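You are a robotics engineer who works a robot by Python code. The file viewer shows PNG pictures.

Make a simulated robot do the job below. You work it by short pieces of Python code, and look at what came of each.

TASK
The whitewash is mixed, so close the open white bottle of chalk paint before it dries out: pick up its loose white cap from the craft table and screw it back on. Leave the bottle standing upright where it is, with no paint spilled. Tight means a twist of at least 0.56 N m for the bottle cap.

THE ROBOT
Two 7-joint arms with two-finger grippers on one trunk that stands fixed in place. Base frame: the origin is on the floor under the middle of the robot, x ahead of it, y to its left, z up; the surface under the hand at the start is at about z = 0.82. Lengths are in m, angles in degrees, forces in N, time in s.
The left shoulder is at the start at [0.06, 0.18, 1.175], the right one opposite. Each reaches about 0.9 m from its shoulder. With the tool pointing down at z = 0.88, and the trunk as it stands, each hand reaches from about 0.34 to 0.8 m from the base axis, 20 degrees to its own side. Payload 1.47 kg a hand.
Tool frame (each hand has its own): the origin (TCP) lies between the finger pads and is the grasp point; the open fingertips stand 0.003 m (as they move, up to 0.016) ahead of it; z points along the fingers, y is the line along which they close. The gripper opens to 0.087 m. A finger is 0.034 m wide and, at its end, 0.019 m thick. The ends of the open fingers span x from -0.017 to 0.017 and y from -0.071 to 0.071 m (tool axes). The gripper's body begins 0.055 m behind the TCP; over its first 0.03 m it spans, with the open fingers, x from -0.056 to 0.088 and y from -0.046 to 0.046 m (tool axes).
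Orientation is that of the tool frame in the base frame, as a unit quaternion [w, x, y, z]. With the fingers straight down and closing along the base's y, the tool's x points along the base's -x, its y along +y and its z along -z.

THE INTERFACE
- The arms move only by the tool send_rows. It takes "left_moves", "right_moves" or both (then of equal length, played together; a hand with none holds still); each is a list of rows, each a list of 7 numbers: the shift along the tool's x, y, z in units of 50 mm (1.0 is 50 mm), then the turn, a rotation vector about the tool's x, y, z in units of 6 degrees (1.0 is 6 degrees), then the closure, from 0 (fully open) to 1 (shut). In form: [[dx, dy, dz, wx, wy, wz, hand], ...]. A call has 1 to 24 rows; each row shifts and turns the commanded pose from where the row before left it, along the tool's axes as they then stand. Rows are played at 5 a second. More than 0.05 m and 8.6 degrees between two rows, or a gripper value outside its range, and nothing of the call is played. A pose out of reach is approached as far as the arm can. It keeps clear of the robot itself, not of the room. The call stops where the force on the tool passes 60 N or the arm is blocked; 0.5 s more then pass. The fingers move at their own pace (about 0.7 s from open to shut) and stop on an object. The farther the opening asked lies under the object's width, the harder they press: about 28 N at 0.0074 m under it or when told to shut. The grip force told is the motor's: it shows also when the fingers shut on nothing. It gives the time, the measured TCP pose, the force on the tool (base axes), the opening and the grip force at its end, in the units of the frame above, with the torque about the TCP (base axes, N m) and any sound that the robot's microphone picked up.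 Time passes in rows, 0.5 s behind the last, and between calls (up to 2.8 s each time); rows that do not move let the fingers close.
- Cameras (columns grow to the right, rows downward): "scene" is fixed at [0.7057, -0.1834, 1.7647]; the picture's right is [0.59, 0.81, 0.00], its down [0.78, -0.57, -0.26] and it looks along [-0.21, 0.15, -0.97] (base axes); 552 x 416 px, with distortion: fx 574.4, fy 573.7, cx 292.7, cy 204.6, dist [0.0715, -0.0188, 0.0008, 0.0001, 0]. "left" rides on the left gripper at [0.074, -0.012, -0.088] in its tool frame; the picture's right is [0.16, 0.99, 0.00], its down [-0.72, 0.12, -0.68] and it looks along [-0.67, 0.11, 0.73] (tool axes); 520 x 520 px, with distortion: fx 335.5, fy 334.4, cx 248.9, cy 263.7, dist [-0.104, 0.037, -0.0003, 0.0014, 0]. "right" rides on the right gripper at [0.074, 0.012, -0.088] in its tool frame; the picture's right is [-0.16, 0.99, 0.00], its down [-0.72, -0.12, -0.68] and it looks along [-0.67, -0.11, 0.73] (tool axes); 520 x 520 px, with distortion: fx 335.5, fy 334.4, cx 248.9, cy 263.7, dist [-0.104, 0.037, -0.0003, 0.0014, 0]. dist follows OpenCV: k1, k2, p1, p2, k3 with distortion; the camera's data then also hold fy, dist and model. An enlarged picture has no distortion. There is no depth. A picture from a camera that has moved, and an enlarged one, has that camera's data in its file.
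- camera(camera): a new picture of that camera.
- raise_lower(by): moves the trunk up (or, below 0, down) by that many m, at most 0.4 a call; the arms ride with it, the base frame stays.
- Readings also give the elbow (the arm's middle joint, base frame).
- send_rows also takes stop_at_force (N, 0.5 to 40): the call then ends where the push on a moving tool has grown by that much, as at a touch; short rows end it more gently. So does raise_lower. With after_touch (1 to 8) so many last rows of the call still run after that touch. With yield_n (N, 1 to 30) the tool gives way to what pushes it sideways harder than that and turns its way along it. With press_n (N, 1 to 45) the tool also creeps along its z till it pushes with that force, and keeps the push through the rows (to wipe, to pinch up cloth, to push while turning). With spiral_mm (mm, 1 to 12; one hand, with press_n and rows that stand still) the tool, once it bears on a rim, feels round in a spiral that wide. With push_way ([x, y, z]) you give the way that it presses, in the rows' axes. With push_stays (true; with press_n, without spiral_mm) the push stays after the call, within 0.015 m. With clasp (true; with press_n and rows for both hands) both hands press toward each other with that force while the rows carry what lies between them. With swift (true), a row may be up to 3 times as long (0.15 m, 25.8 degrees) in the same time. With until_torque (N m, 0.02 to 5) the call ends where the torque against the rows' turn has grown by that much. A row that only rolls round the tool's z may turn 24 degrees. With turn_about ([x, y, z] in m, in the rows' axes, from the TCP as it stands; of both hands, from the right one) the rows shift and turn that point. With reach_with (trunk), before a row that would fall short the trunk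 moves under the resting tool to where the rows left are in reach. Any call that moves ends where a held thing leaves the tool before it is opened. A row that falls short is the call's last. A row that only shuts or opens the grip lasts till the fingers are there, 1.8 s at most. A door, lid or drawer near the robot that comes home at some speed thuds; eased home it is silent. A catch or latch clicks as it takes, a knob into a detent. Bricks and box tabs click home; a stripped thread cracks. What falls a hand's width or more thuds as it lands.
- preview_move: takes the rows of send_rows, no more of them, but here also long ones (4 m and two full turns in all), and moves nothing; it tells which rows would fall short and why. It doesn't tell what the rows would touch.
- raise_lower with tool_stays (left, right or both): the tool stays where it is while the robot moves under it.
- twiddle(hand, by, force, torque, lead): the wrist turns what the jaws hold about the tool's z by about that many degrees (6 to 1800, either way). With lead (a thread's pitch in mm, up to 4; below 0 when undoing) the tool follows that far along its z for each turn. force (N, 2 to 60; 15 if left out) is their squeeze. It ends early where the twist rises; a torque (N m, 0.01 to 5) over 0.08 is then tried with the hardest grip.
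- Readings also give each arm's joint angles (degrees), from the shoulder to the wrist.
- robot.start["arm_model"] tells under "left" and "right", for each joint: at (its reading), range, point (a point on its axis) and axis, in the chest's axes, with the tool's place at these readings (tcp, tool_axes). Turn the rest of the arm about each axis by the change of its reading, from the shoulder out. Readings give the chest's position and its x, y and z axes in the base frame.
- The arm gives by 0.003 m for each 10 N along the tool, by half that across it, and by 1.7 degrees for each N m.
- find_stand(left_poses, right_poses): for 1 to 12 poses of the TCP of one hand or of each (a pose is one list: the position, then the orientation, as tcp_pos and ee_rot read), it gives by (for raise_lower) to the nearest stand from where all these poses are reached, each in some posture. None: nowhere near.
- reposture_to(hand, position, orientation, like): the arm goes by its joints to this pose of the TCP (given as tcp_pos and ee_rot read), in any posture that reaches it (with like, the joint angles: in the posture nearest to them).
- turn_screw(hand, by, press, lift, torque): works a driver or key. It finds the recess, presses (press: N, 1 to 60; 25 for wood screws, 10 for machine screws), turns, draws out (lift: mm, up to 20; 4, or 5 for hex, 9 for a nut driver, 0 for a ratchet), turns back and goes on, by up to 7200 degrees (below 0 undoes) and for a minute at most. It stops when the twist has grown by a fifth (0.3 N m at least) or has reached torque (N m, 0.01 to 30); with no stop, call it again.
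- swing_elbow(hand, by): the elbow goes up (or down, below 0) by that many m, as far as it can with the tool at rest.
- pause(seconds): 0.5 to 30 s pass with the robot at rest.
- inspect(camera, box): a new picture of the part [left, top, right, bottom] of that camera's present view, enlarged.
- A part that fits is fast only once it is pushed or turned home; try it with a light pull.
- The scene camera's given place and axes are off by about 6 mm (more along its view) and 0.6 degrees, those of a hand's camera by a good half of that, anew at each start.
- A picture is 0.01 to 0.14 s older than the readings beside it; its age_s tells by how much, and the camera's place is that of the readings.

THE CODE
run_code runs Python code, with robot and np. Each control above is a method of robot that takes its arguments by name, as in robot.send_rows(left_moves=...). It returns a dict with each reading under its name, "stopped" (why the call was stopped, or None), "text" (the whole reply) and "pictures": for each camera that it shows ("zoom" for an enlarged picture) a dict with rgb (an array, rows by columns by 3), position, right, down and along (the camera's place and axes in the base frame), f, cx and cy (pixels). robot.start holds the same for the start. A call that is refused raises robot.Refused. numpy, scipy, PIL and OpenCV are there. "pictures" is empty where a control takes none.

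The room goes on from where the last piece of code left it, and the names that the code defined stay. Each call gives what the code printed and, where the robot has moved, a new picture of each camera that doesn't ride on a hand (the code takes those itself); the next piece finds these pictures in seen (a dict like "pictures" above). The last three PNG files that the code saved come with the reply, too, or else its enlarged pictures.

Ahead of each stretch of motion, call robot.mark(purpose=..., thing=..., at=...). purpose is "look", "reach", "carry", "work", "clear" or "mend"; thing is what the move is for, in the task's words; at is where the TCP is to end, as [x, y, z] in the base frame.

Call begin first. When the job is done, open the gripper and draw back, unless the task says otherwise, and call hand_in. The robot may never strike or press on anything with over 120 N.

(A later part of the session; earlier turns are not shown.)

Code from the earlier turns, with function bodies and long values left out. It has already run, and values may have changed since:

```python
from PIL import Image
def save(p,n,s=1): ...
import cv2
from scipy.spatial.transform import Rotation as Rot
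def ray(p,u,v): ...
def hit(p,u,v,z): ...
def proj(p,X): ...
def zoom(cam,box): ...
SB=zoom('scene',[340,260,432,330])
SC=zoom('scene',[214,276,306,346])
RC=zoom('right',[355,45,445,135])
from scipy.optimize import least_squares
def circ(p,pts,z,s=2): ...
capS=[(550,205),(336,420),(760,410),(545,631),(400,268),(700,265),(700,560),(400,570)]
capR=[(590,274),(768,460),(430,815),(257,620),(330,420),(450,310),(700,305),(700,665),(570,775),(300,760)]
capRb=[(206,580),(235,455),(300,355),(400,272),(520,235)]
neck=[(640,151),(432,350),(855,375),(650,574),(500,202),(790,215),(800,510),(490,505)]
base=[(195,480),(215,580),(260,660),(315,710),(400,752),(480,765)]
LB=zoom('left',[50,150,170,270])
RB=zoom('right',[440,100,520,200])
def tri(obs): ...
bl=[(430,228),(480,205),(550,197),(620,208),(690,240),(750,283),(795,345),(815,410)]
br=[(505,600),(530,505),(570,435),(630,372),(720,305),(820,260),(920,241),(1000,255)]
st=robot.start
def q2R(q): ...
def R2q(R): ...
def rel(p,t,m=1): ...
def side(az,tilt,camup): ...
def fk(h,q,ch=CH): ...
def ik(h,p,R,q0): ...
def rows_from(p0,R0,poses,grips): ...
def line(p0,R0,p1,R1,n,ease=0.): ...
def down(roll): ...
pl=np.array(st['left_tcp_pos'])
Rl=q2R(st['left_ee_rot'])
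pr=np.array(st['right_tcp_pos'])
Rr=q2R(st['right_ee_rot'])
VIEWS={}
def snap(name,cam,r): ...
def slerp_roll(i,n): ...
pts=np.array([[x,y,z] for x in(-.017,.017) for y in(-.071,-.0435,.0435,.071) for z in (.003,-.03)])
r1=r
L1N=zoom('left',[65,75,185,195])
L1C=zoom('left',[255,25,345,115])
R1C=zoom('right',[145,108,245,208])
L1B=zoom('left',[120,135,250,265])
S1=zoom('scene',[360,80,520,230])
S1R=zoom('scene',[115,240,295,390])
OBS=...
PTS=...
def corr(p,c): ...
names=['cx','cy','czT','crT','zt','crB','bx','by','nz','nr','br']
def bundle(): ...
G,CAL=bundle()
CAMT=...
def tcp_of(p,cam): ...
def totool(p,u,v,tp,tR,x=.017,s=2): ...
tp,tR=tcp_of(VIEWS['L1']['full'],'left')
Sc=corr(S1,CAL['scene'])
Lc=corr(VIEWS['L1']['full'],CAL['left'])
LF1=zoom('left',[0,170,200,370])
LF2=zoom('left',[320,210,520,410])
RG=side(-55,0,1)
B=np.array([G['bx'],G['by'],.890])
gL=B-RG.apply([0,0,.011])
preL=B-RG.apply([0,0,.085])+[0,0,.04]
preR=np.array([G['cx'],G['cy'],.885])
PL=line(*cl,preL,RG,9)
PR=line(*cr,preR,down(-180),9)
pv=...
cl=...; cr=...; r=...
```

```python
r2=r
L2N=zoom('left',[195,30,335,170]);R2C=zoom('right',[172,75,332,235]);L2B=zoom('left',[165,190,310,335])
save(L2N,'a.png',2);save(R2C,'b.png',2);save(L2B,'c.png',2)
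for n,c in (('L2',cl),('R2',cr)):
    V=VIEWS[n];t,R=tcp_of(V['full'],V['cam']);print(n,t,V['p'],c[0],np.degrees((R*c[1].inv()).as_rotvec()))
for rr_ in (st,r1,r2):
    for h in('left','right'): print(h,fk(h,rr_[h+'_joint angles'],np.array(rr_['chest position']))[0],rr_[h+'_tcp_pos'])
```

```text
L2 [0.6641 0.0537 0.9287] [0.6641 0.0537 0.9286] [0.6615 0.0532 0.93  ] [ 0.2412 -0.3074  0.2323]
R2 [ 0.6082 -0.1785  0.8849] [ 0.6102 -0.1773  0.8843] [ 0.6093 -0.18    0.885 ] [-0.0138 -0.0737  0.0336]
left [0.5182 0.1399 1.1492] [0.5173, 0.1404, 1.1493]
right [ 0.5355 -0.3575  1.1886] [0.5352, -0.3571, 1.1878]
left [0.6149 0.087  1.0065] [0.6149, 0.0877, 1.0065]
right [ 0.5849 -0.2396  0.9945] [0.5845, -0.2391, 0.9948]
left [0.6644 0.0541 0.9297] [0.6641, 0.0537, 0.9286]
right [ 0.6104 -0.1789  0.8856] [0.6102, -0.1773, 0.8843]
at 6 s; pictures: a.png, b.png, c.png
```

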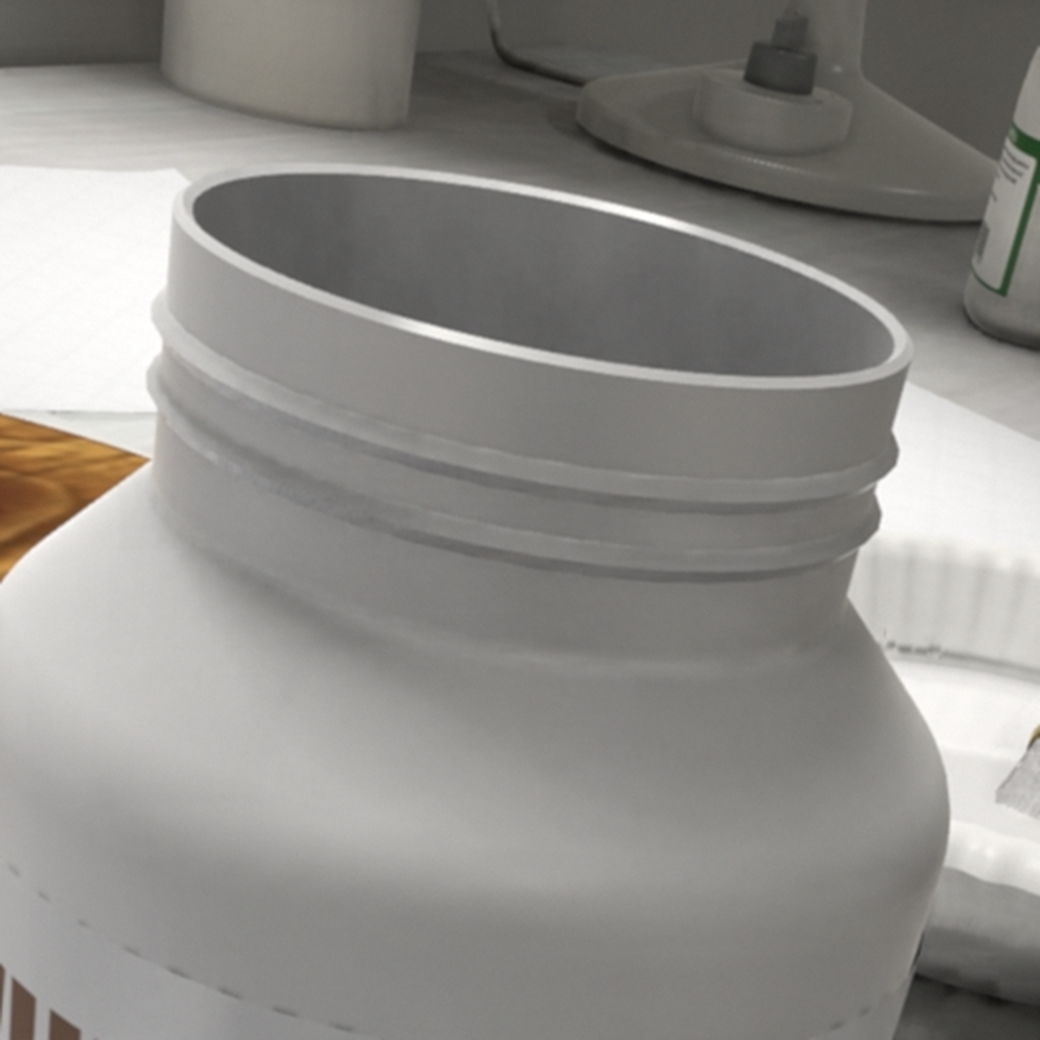

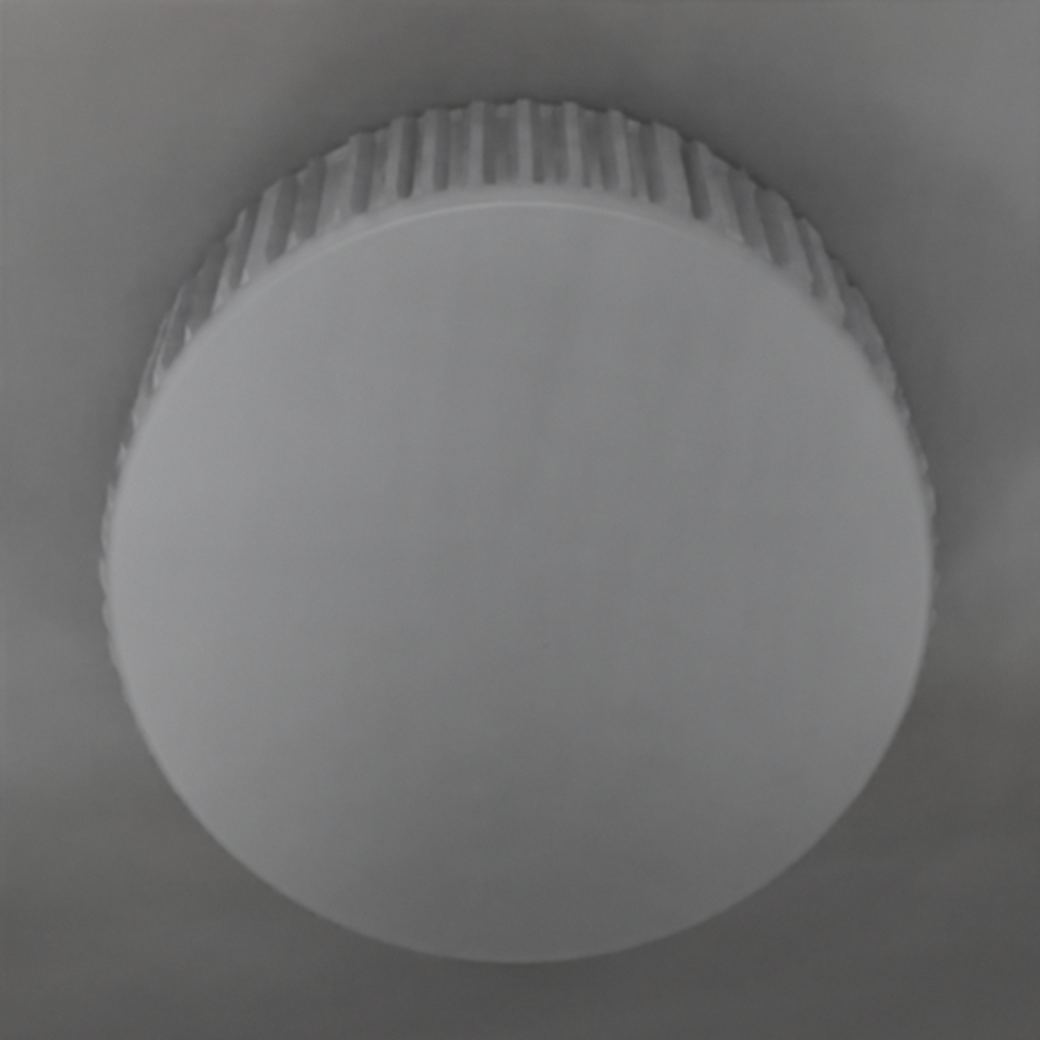

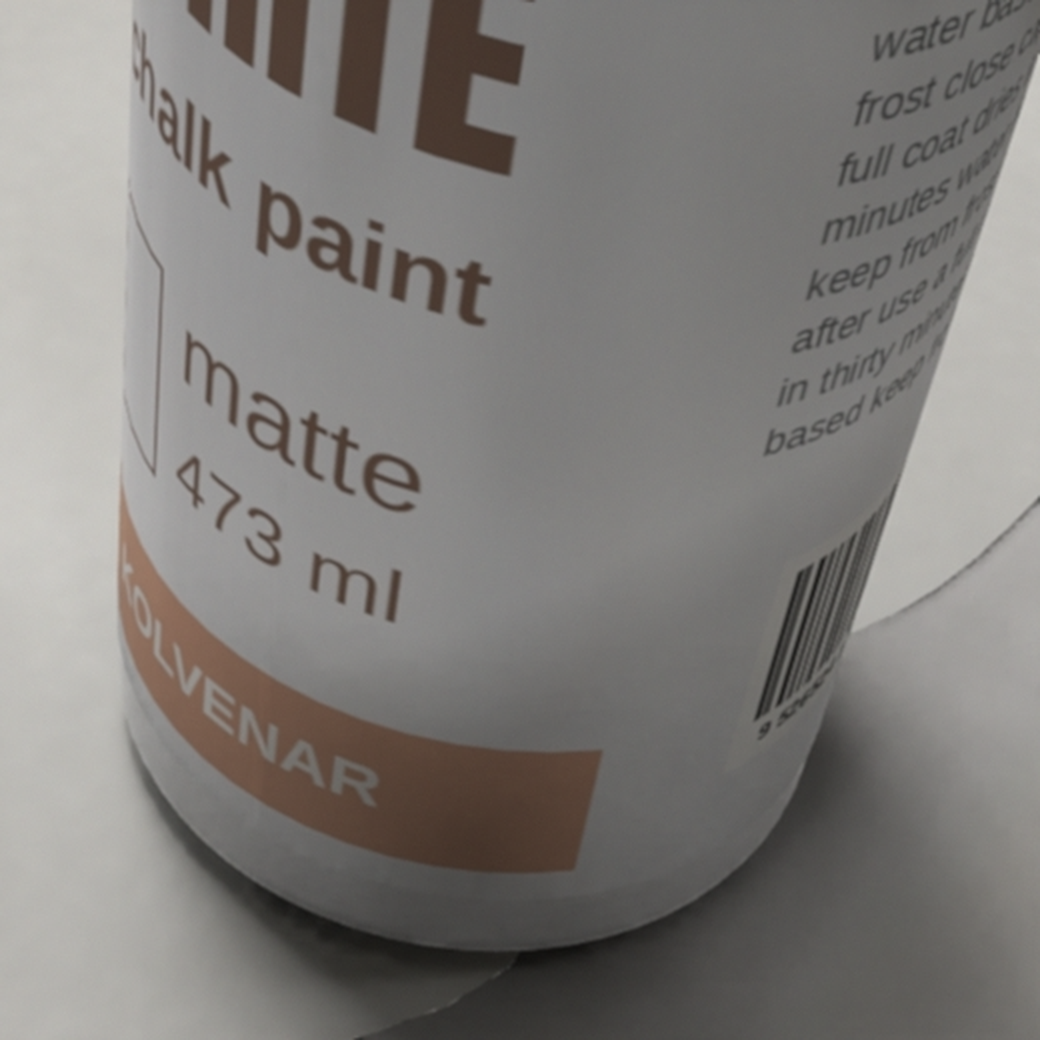

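```python
OBS+=[('left',L2N,'neck',[(174,208),(310,163),(500,179),(700,226),(850,285),(912,352),(770,389),(560,370),(350,315),(230,265)]),
('right',R2C,'capT',[(520,184),(108,570),(520,963),(932,570),(300,250),(750,252),(170,378),(870,378),(220,845),(820,843)]),
('right',R2C,'capB',[(525,101),(400,121),(660,127),(275,188),(775,195),(185,290),(857,290)]),
('left',L2B,'base',[(150,780),(230,868),(340,925),(490,950),(640,922),(740,855),(795,780)]),
('left',L1B,'base',[(530,915),(630,932),(750,905),(850,836),(915,735),(937,635)])]
PTS+=[('o1',[('left',LB,682,353),('left',L1B,795,735),('left',L2B,602,750)]),('o2',[('left',LB,710,302),('left',L1B,838,785),('left',L2B,575,869)]),
('e',[('left',LB,651,645),('left',L1B,456,601),('left',L2B,511,176)]),('b3',[('left',LB,553,354),('left',L1B,813,548),('left',L2B,799,570)])]
def fused(name,rd):
    V=VIEWS[name];h=V['cam'];t,R=tcp_of(V['full'],h);a,b,_=fk(h,rd[h+'_joint angles'],np.array(rd['chest position']))
    V['t0'],V['R0']=t,R;V['tf']=(t+a+V['p'])/3;V['Rf']=Rot.concatenate([R,b,V['R']]).mean();return V['tf'],V['Rf']
for n,rd in (('L0',st),('R0',st),('L1',r1),('R1',r1),('L2',r2),('R2',r2)): fused(n,rd)
def vname(p):
    for n,V in VIEWS.items():
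        if np.allclose(V['full']['position'],p['position'],atol=2e-4): return n
def refit(p):
    n=vname(p)
    if n is None: return p
    V=VIEWS[n];D=V['Rf']*V['R0'].inv();q=dict(p);q['position']=V['tf']+D.apply(p['position']-V['t0'])
    for k in('right','down','along'):q[k]=D.apply(p[k])
    q['vn']=n;return q
def bundle2():
    O=[(c,refit(p),k,uv) for c,p,k,uv in OBS];P=[(n,[(c,refit(p),u,v) for c,p,u,v in o]) for n,o in PTS];vn=['L0','R0','L1','R1','L2','R2'];m=29+3*len(P)
    x0=np.r_[[.609,-.18,.837,.028,.82,.029,.712,-.016,.974,.025,.036],np.zeros(18),np.concatenate([tri([(p,u,v,2) for c,p,u,v in o])[0] for n,o in P]),np.zeros(6*len(vn))]
    def f(x):
        g=dict(zip(names,x));C=dict(scene=x[11:17],left=x[17:23],right=x[23:29]);res=[];E={n:x[m+6*i:m+6*i+6] for i,n in enumerate(vn)}
        circles=dict(capT=(g['cx'],g['cy'],g['czT'],g['crT']),capB=(g['cx'],g['cy'],g['zt'],g['crB']),neck=(g['bx'],g['by'],g['nz'],g['nr']),base=(g['bx'],g['by'],g['zt']+.003,g['br']))
        for cam,p,k,uv in O:
            q=corr(p,C[cam]+E.get(p.get('vn'),0));cx,cy,z,rad=circles[k];w=.0015 if k=='base' else .0004
            for u,v in uv: res.append((np.linalg.norm(hit(q,u/2-.25,v/2-.25,z)[:2]-[cx,cy])-rad)/w)
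        for i,(n,o) in enumerate(P):
            X=x[29+3*i:32+3*i]
            for cam,p,u,v in o:
                oo,d=ray(corr(p,C[cam]+E.get(p.get('vn'),0)),u/2-.25,v/2-.25);res+=list(np.cross(X-oo,d)/.0004)
        for c,s in (('scene',1),('left',.55),('right',.55)): res+=list(C[c][:3]/(.005*s))+list(C[c][3:]/(np.radians(.5)*s))
        for n in E: res+=list(E[n][:3]/.0005)+list(E[n][3:]/np.radians(.1))
        res.append((g['crB']-g['crT']-.0007)/.0003)
        return np.array(res)
    s=least_squares(f,x0,x_scale=.001);sd=np.sqrt(np.diag(np.linalg.inv(s.jac.T@s.jac)))
    for n,v,e in zip(names,s.x,sd):print(n,round(v,4),round(e,4))
    C=dict(scene=s.x[11:17],left=s.x[17:23],right=s.x[23:29])
    for c in C:print(c,C[c][:3]*1000,np.degrees(C[c][3:]))
    print(s.x[m:].reshape(-1,6)*1000)
    print('rms',np.sqrt(np.mean(s.fun**2)),np.abs(s.fun).max());return dict(zip(names,s.x)),C,s.x[29:m].reshape(-1,3)
G,CAL,XP=bundle2()
print(XP,np.linalg.norm(XP[:,:2]-[G['bx'],G['by']],axis=1))
print(VIEWS['L2']['tf']-cl[0],VIEWS['R2']['tf']-cr[0])
for nm,h,P in (('L2','left',[(279,563),(160,375),(127,324),(553,582),(670,400)]),('R2','right',[(229,549),(133,405),(108,368),(541,527),(661,336),(697,286)])):
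    V=VIEWS[nm];c=corr(V['full'],CAL[h]);print(h,np.array([totool(c,*uv,V['t0'],V['R0'],s=1.6) for uv in P]))
```

```text
cx 0.6101 0.0006
cy -0.1802 0.0005
czT 0.8372 0.0012
crT 0.0284 0.0001
zt 0.8205 0.0012
crB 0.029 0.0002
bx 0.7115 0.0009
by -0.0172 0.0006
nz 0.9741 0.0011
nr 0.0245 0.0001
br 0.0358 0.0004
scene [-1.3938 -0.6565 -4.1907] [0.3582 0.068  0.36  ]
left [-0.151  -4.1702 -1.9972] [-0.3149  0.0427 -0.062 ]
right [0.5242 2.4486 5.8026] [ 0.0312 -0.0258  0.1204]
[[ 0.0865 -0.187  -0.023   0.9838  0.439   0.4674]
 [-0.0293  0.0659  0.1374 -0.5672 -0.3057  0.0919]
 [-0.3283  0.1792  0.1454  0.6538 -0.047  -1.1094]
 [ 0.0467 -0.2611  0.1832  0.9123  0.2856  0.2198]
 [ 0.2368 -0.1301 -0.1884 -2.3643 -0.2935  0.4989]
 [-0.0001  0.2761 -0.1288 -0.273  -0.0394 -0.0339]]
rms 0.4275868080509206 2.1100404338349614
[[ 0.779   0.0318  0.822 ]
 [ 0.6796 -0.0337  0.8692]
 [ 0.6795 -0.0335  0.8501]
 [ 0.6825  0.0076  0.8554]
 [ 0.6825  0.0077  0.8393]
 [ 0.6948  0.0173  0.9143]
 [ 0.6752 -0.0067  0.8723]] [0.0834 0.0359 0.0359 0.0381 0.0382 0.0383 0.0378]
[ 0.0027  0.0007 -0.001 ] [ 0.0003  0.0018 -0.0001]
left [[ 0.017  -0.0184 -0.0496]
 [ 0.017  -0.0441 -0.0158]
 [ 0.017  -0.0548 -0.0023]
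 [ 0.017   0.0186 -0.0489]
 [ 0.017   0.0544 -0.0039]]
right [[ 0.017  -0.0178 -0.0487]
 [ 0.017  -0.0434 -0.0169]
 [ 0.017  -0.0542 -0.0039]
 [ 0.017   0.0194 -0.0497]
 [ 0.017   0.0443 -0.0171]
 [ 0.017   0.0553 -0.0041]]
at 6 s; pictures: none, as the robot has not moved
```

```python
B=np.array([G['bx'],G['by'],.890]);gL=B-RG.apply([0,0,.011]);gR=np.array([G['cx'],G['cy'],.8365]);RR=down(-180)
oL=np.array([.0022,.0007,-.001]);oR=np.array([.0005,.001,.0003])
PL=line(*cl,gL-oL,RG,7,.8);PR=line(*cr,gR-oR,RR,7,.8)
robot.mark(purpose='reach',thing='white cap (right hand) and bottle of chalk paint (left hand)',at=[float(v) for v in gR])
r=robot.send_rows(left_moves=rows_from(*cl,PL,[0,0,0,.05,.1,.15,.15]),right_moves=rows_from(*cr,PR,[0,.05,.1,.15,.2,.25,.25]));print(r['text'])
cl=PL[-1];cr=PR[-1];r3=r
save(snap('L3','left',r),'l.png',1.6);save(snap('R3','right',r),'r.png',1.6)
print(fused('L3',r)[0],gL,fused('R3',r)[0],gR)
print(np.degrees((VIEWS['L3']['Rf']*RG.inv()).as_rotvec()),np.degrees((VIEWS['R3']['Rf']*RR.inv()).as_rotvec()))
```

```text
clock: 7.9
left_tcp_pos: [0.7024, -0.0083, 0.8897]
left_ee_rot: [0.328, 0.627, -0.325, 0.627]
left_wrist_force: [-0.3, 0.6, -0.3]
left_moment: [0.02, 0.01, 0.01]
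left_gripper_width: 0.0753
left_gripper_force: 1.9
left_joint angles: [30.4, 89.7, 36.6, 73.8, 78.5, 37.7, 9.3]
left_elbow: [0.3838, 0.3249, 1.0936]
right_tcp_pos: [0.6115, -0.1806, 0.8348]
right_ee_rot: [0.002, 1.0, 0.0, -0.001]
right_wrist_force: [-1.1, -0.3, 0.8]
right_moment: [-0.01, -0.01, 0.03]
right_gripper_width: 0.0663
right_gripper_force: 3.1
right_joint angles: [16.6, 65.3, 17.1, 84.2, -56.8, 43.9, -143.1]
right_elbow: [0.3938, -0.3028, 1.2572]
left joints allow a turn about the tool's z of: [250.0, -160.0]
right joints allow a turn about the tool's z of: [360.0, -30.0]
trunk travel left (down, up): [-0.174, 0.056]
chest position: [0.0306, -0.0006, 1.1757]
chest axes: [[1.0, 0.0, -0.0001], [0.0, 1.0, 0.0001], [0.0001, -0.0001, 1.0]]
[ 0.703  -0.008   0.8896] [ 0.7051 -0.0082  0.89  ] [ 0.6108 -0.1811  0.8359] [ 0.6101 -0.1802  0.8365]
[-0.1803  0.0553 -0.0192] [-0.1972  0.1148  0.0225]
at 8 s; pictures: scene, l.png, r.png
```

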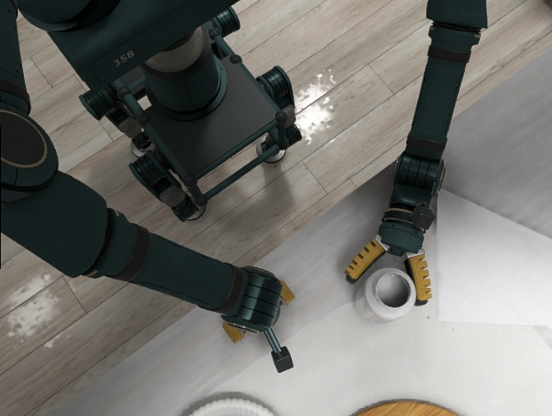

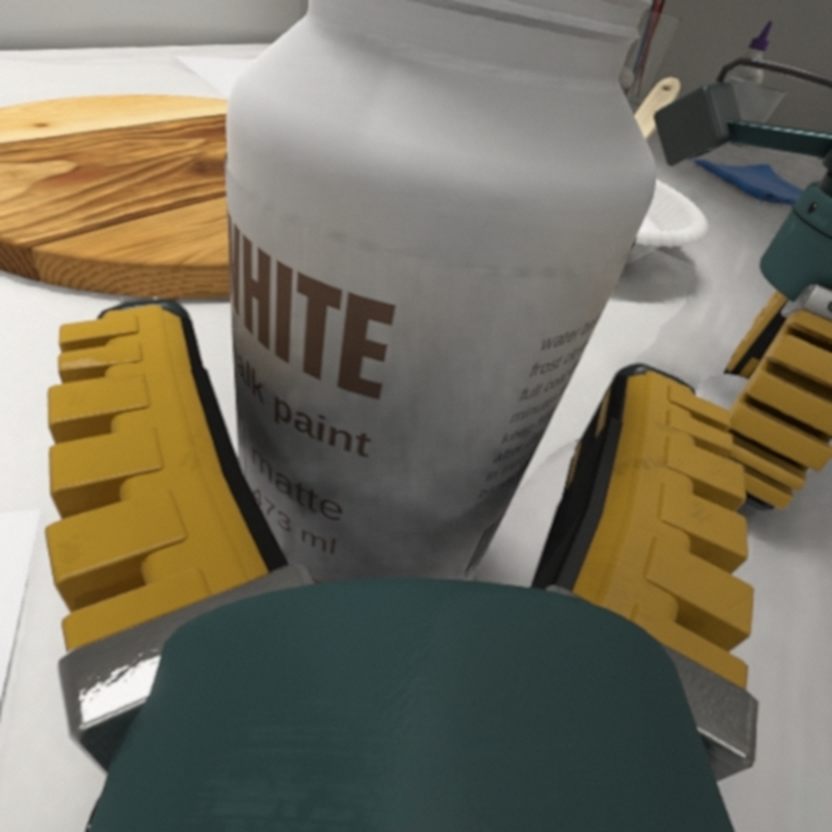

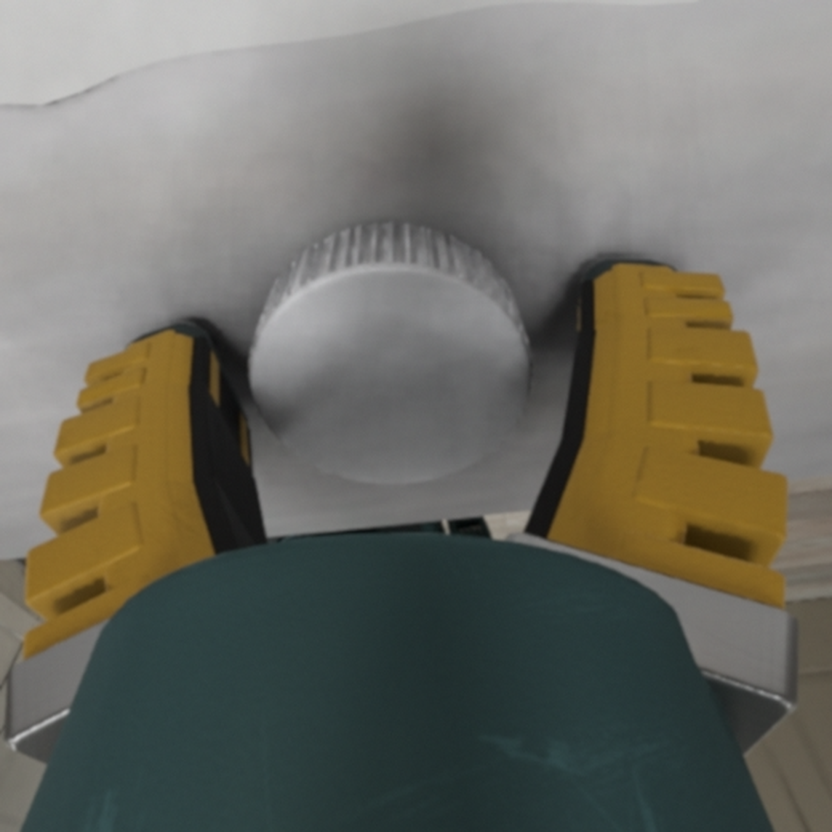

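```python
for nm,h,P in (('L3','left',[(287,566),(238,462),(205,368),(187,312),(545,586),(580,490),(603,420),(619,378)]),('R3','right',[(232,548),(207,470),(206,385),(208,340),(527,533),(563,440),(577,333),(582,282)])):
    V=VIEWS[nm];c=corr(V['full'],CAL[h]);print(h,np.array([totool(c,*uv,V['t0'],V['R0'],s=1.6) for uv in P]))
V=VIEWS['L3'];print('bottle in left tool',V['Rf'].inv().apply(B-V['tf']))
S3=zoom('scene',[335,215,455,330]);save(S3,'a.png',2)
R3C=zoom('right',[100,95,390,345]);save(R3C,'b.png',2)
```

```text
left [[ 0.017  -0.0173 -0.0499]
 [ 0.017  -0.027  -0.0333]
 [ 0.017  -0.0373 -0.0125]
 [ 0.017  -0.0453  0.0041]
 [ 0.017   0.0173 -0.0497]
 [ 0.017   0.027  -0.0315]
 [ 0.017   0.0364 -0.0132]
 [ 0.017   0.0445  0.0013]]
right [[ 0.017  -0.0174 -0.0486]
 [ 0.017  -0.0245 -0.0347]
 [ 0.017  -0.0304 -0.0141]
 [ 0.017  -0.0342  0.0006]
 [ 0.017   0.0178 -0.0503]
 [ 0.017   0.0248 -0.0367]
 [ 0.017   0.0322 -0.0135]
 [ 0.017   0.037   0.0021]]
bottle in left tool [ 0.0004 -0.0016  0.0124]
at 8 s; pictures: a.png, b.png
```

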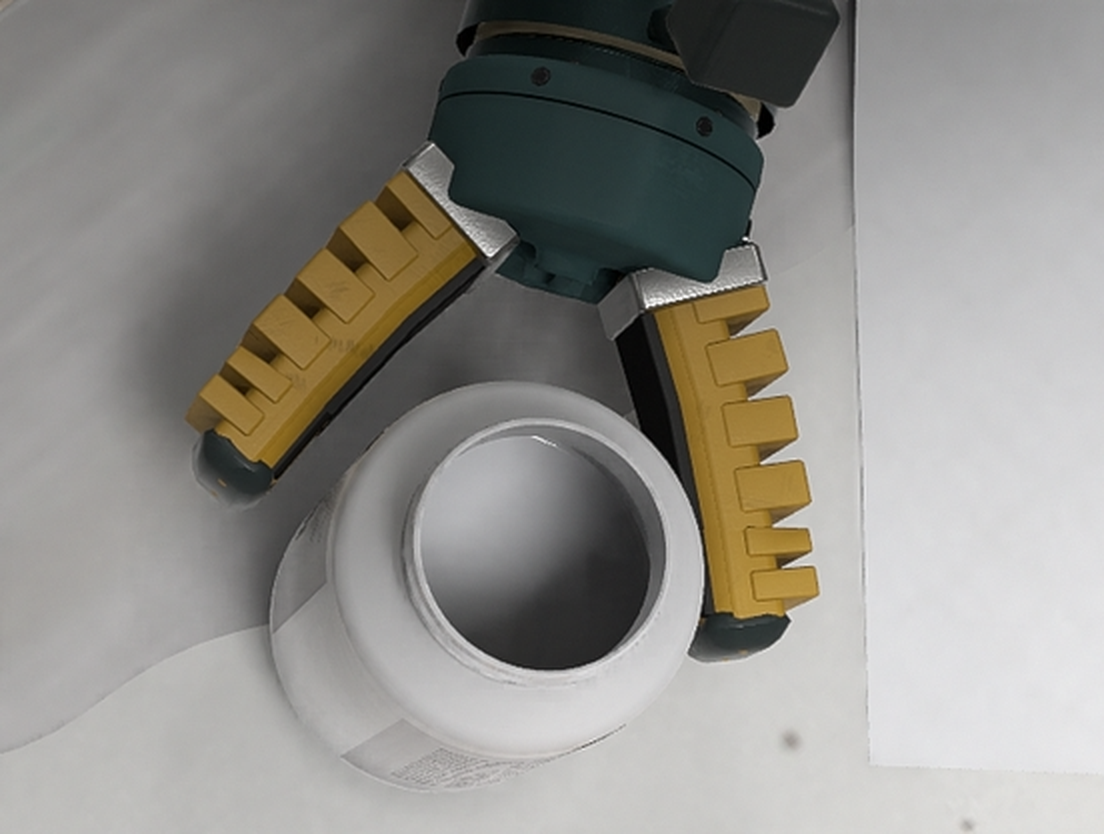

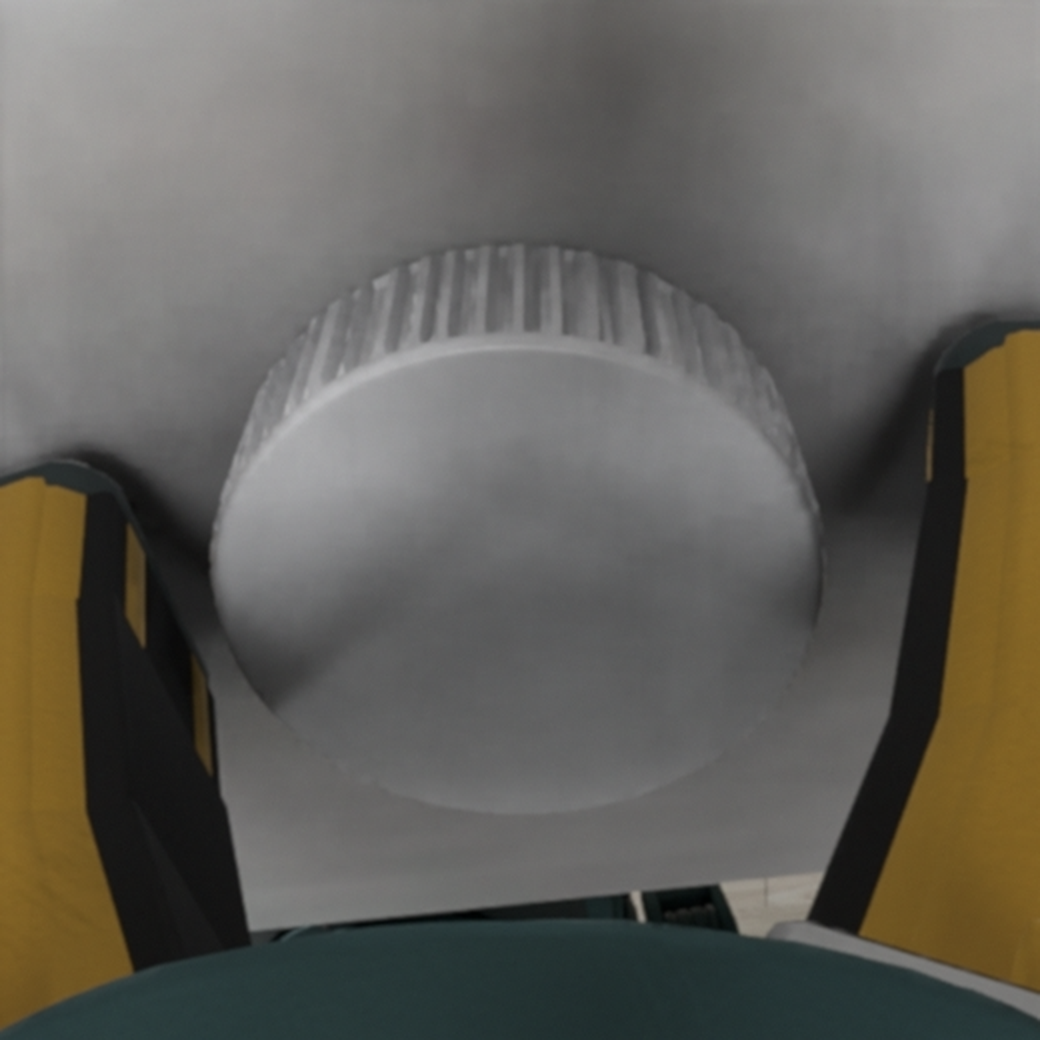

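```python
tL=cl[0]+RG.apply([0,-.0013,.004]);tR=cr[0]+[-.0005,.0008,-.001]
PL=line(*cl,tL,RG,2)+[(tL,RG)]*4;PR=line(*cr,tR,RR,2)+[(tR,RR)]*4
r=robot.send_rows(left_moves=rows_from(*cl,PL,[.15,.19,.24,.30,.36,.42]),right_moves=rows_from(*cr,PR,[.25,.30,.36,.42,.48,.55]));print(r['text'])
cl=PL[-1];cr=PR[-1];r4=r
save(snap('L4','left',r),'l.png',1.6);save(snap('R4','right',r),'r.png',1.6)
print(fused('L4',r)[0],fused('R4',r)[0])
S4=zoom('scene',[335,215,455,330]);save(S4,'a.png',2)
```

```text
clock: 10.0
left_tcp_pos: [0.7072, -0.0099, 0.8904]
left_ee_rot: [0.327, 0.627, -0.325, 0.628]
left_wrist_force: [0.4, 0.4, -0.3]
left_mean force: [0.8, -0.03, 0.18]
left_moment: [0.01, -0.02, 0.01]
left_gripper_width: 0.0649
left_gripper_force: 27.4
left_joint angles: [29.7, 90.1, 36.6, 72.6, 78.3, 37.7, 9.9]
left_elbow: [0.3844, 0.3203, 1.0907]
right_tcp_pos: [0.6103, -0.1788, 0.835]
right_ee_rot: [0.0, 1.0, 0.0, -0.001]
right_wrist_force: [0.0, 1.3, 2.4]
right_mean force: [0.15, 1.05, 1.55]
right_moment: [0.07, 0.02, 0.01]
right_gripper_width: 0.0537
right_gripper_force: 27.8
right_joint angles: [16.5, 65.4, 17.2, 84.2, -56.8, 43.6, -143.0]
right_elbow: [0.3955, -0.3036, 1.2557]
left joints allow a turn about the tool's z of: [250.0, -160.0]
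right joints allow a turn about the tool's z of: [360.0, -30.0]
trunk travel left (down, up): [-0.174, 0.056]
chest position: [0.0304, -0.0004, 1.1757]
chest axes: [[1.0, 0.0, 0.0001], [0.0, 1.0, -0.0001], [-0.0001, 0.0001, 1.0]]
[ 0.7069 -0.0098  0.8901] [ 0.611  -0.1793  0.8354]
at 10 s; pictures: scene, l.png, r.png, a.png
```

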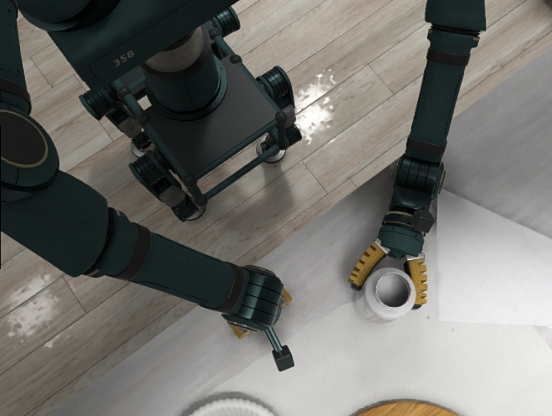

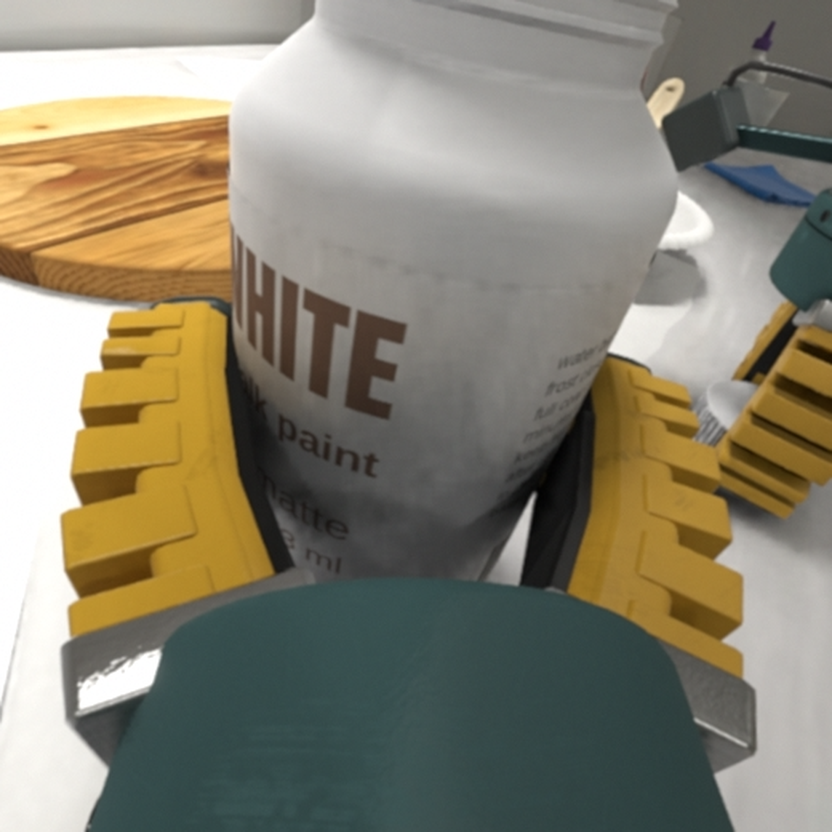

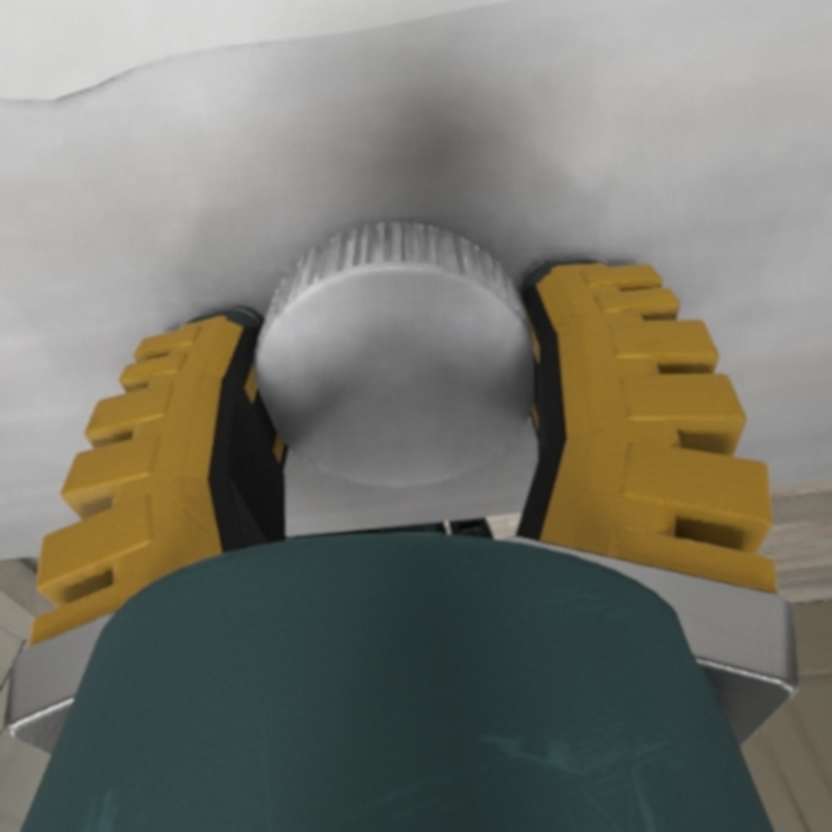

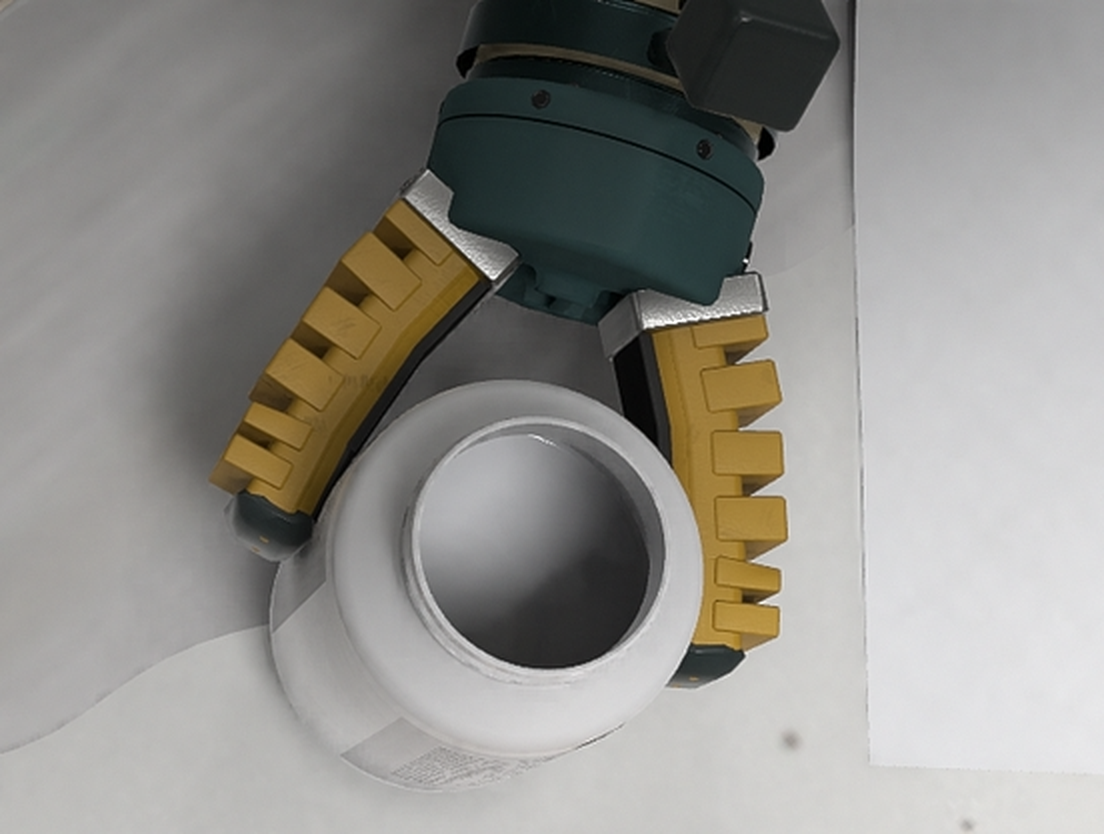

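```python
R4C=zoom('right',[140,115,360,335])
def bez(P,n,ease=.5):
    P=np.array(P,float);t=np.linspace(0,1,400)[:,None];C=(1-t)**3*P[0]+3*(1-t)**2*t*P[1]+3*(1-t)*t*t*P[2]+t**3*P[3]
    L=np.r_[0,np.cumsum(np.linalg.norm(np.diff(C,axis=0),axis=1))];s=np.arange(1,n+1)/n;s=((1-ease)*s+ease*(3*s*s-2*s**3))*L[-1]
    return np.stack([np.interp(s,L,C[:,k]) for k in range(3)],1)
N_=np.array([G['bx'],G['by'],G['nz']]);over=np.array([N_[0]-.001,N_[1]-.0005,1.012])
path=bez([cr[0],cr[0]+[0,0,.17],[.675,-.075,1.075],over],14,.7)
for p in path: print(p,round(np.linalg.norm(p[:2]-N_[:2]),3))
PR=[(p,RR) for p in path];rows=rows_from(*cr,PR,.55)
pv=robot.preview_move(right_moves=rows);print(pv['text'])
if 'every row is in reach' in pv['text']:
    robot.mark(purpose='carry',thing='white cap',at=[float(N_[0]),float(N_[1]),.982])
    r=robot.send_rows(right_moves=rows);print(r['text']);cr=PR[-1];r5=r
    save(snap('R5','right',r),'r.png',1.6);print(fused('R5',r)[0],cr[0])
    R5C=zoom('right',[140,115,360,335]);R5N=zoom('right',[150,55,360,265]);save(R5C,'a.png',2);save(R5N,'b.png',2)
```

```text
[ 0.6092 -0.1803  0.8456] 0.192
[ 0.6097 -0.1795  0.862 ] 0.192
[ 0.611  -0.1774  0.8833] 0.189
[ 0.6137 -0.1731  0.9083] 0.184
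[ 0.6183 -0.1658  0.9354] 0.175
[ 0.6251 -0.1548  0.963 ] 0.162
[ 0.6346 -0.1397  0.9889] 0.145
[ 0.6465 -0.1206  1.0109] 0.122
[ 0.6602 -0.0985  1.0266] 0.096
[ 0.6747 -0.0753  1.0342] 0.069
[ 0.6881 -0.0537  1.0336] 0.043
[ 0.6988 -0.0364  1.0271] 0.023
[ 0.7063 -0.0245  1.0187] 0.009
[ 0.7105 -0.0177  1.012 ] 0.001
every row is in reach
clock: 13.3
left_tcp_pos: [0.7073, -0.0098, 0.8904]
left_ee_rot: [0.327, 0.627, -0.325, 0.628]
left_wrist_force: [-0.1, 0.0, 0.5]
left_moment: [-0.01, 0.0, -0.02]
left_gripper_width: 0.0649
left_gripper_force: 27.3
left_joint angles: [29.7, 90.1, 36.6, 72.7, 78.3, 37.7, 9.9]
left_elbow: [0.3844, 0.3203, 1.0907]
right_tcp_pos: [0.7115, -0.0183, 1.0106]
right_ee_rot: [0.001, 1.0, 0.0, -0.002]
right_wrist_force: [0.0, -0.4, -0.6]
right_moment: [-0.04, -0.01, 0.04]
right_gripper_width: 0.0543
right_gripper_force: 26.5
right_joint angles: [-4.7, 72.1, 25.0, 46.5, -45.2, 75.0, -149.2]
right_elbow: [0.4148, -0.1632, 1.2667]
right joints allow a turn about the tool's z of: [350.0, -20.0]
trunk travel left (down, up): [-0.174, 0.056]
chest position: [0.0305, -0.0005, 1.1757]
chest axes: [[1.0, 0.0, 0.0], [0.0, 1.0, 0.0], [0.0, 0.0, 1.0]]
[ 0.7121 -0.0182  1.0112] [ 0.7105 -0.0177  1.012 ]
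at 13 s; pictures: scene, r.png, a.png, b.png
```

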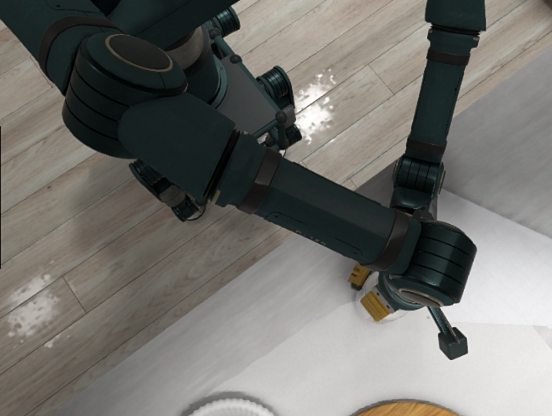

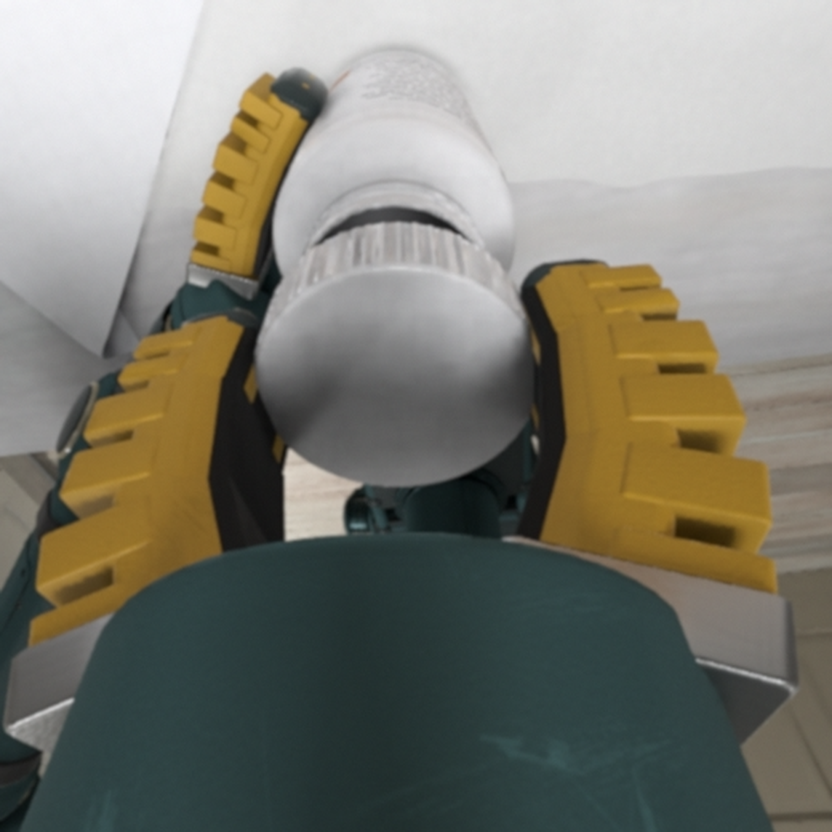

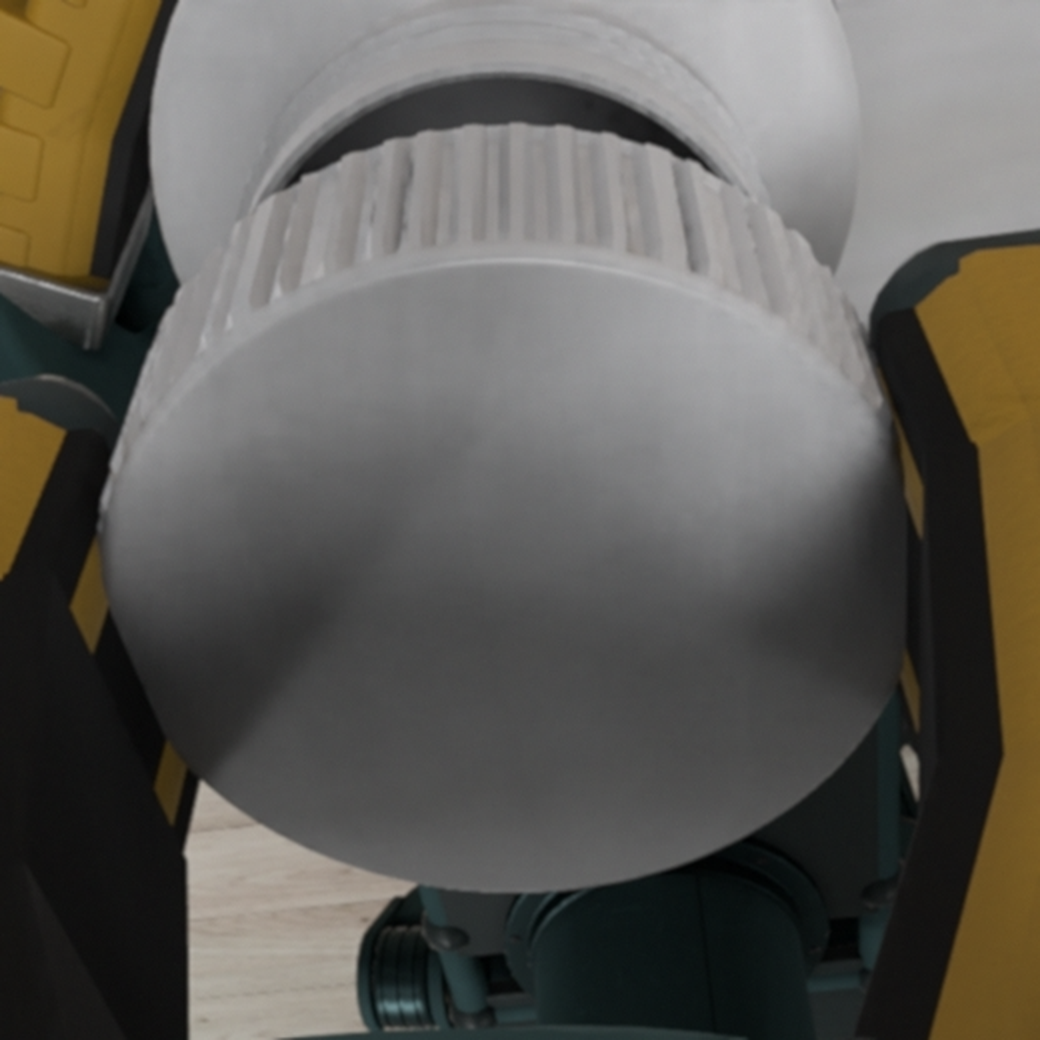

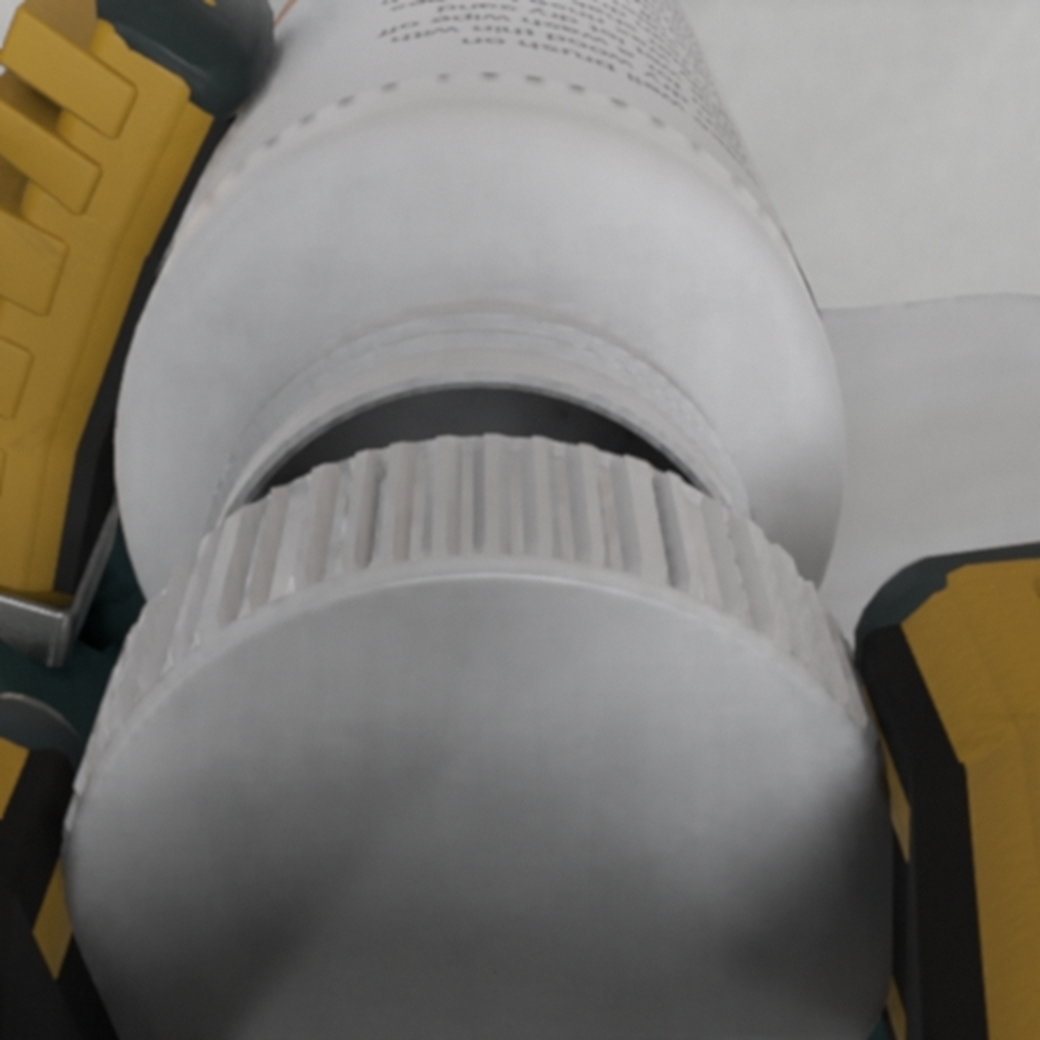

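```python
c5=corr(refit(R5C),CAL['right']);n5=corr(refit(R5N),CAL['right'])
capT5=[(520,243),(103,560),(510,893),(907,580),(200,778),(330,860),(700,859),(840,765),(300,297),(740,298)]
capB5=[(510,124),(380,147),(650,145),(260,203),(770,205),(185,285),(835,275)]
nin=[(485,388),(400,398),(325,432),(270,478),(570,400),(640,436),(695,482)]
V=VIEWS['R5'];print('tcp',V['tf'])
for z in (1.011,1.012,1.013,1.014): print(z,circ(c5,capT5,z),circ(c5,capB5,z-.0167))
def circ_r(p,pts,z,rad,s=2):
    P=np.array([hit(p,(u+.5)/s-.5,(v+.5)/s-.5,z)[:2] for u,v in pts]);r=least_squares(lambda q:np.linalg.norm(P-q,axis=1)-rad,N_[:2]);return r.x.round(4),np.std(r.fun).round(5)
print('inner r',circ(corr(refit(L1N),CAL['left']),[(530,150),(167,500),(350,679),(716,320),(380,192),(555,604),(690,450)],G['nz']))
for z in (.972,.974,.976): print(z,circ(n5,nin,z),circ_r(n5,nin,z,.0233))
print('scene neck now',circ(corr(S4,CAL['scene']),[(413,540),(665,555),(540,416),(545,675)],.974),circ(corr(S3,CAL['scene']),[(414,540),(667,555),(540,418),(545,677)],.974))
im=np.array(Image.fromarray(R5N['rgb'].astype(np.uint8)).resize((1040,1040),Image.LANCZOS));th=np.linspace(0,2*np.pi,90)
for z,rad in ((.974,.0233),(.955,.0245),(.937,.0375)):
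    for u,v in proj(n5,np.stack([N_[0]+rad*np.cos(th),N_[1]+rad*np.sin(th),z+0*th],1)): cv2.circle(im,(int(2*u+.5),int(2*v+.5)),2,(255,0,0),-1)
Image.fromarray(im).save('a.png')
```

```text
tcp [ 0.7121 -0.0182  1.0112]
1.011 (array([ 0.7095, -0.0179,  0.0294]), np.float64(0.00043)) (array([ 0.7096, -0.0182,  0.03  ]), np.float64(0.0001))
1.012 (array([ 0.7103, -0.018 ,  0.029 ]), np.float64(0.00042)) (array([ 0.7102, -0.0183,  0.0297]), np.float64(0.0001))
1.013 (array([ 0.7111, -0.0181,  0.0287]), np.float64(0.00042)) (array([ 0.7109, -0.0184,  0.0294]), np.float64(0.0001))
1.014 (array([ 0.712 , -0.0183,  0.0283]), np.float64(0.00041)) (array([ 0.7116, -0.0185,  0.0292]), np.float64(0.0001))
inner r (array([ 0.7108, -0.0173,  0.0232]), np.float64(0.00017))
0.972 (array([ 0.7107, -0.0177,  0.0236]), np.float64(6e-05)) (array([ 0.7111, -0.0177]), np.float64(7e-05))
0.974 (array([ 0.7118, -0.0179,  0.0233]), np.float64(6e-05)) (array([ 0.7118, -0.0179]), np.float64(6e-05))
0.976 (array([ 0.7129, -0.0181,  0.0229]), np.float64(6e-05)) (array([ 0.7124, -0.018 ]), np.float64(8e-05))
scene neck now (array([ 0.7107, -0.0174,  0.0242]), np.float64(0.00031)) (array([ 0.7112, -0.0175,  0.0242]), np.float64(0.00026))
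at 13 s; pictures: a.png
```

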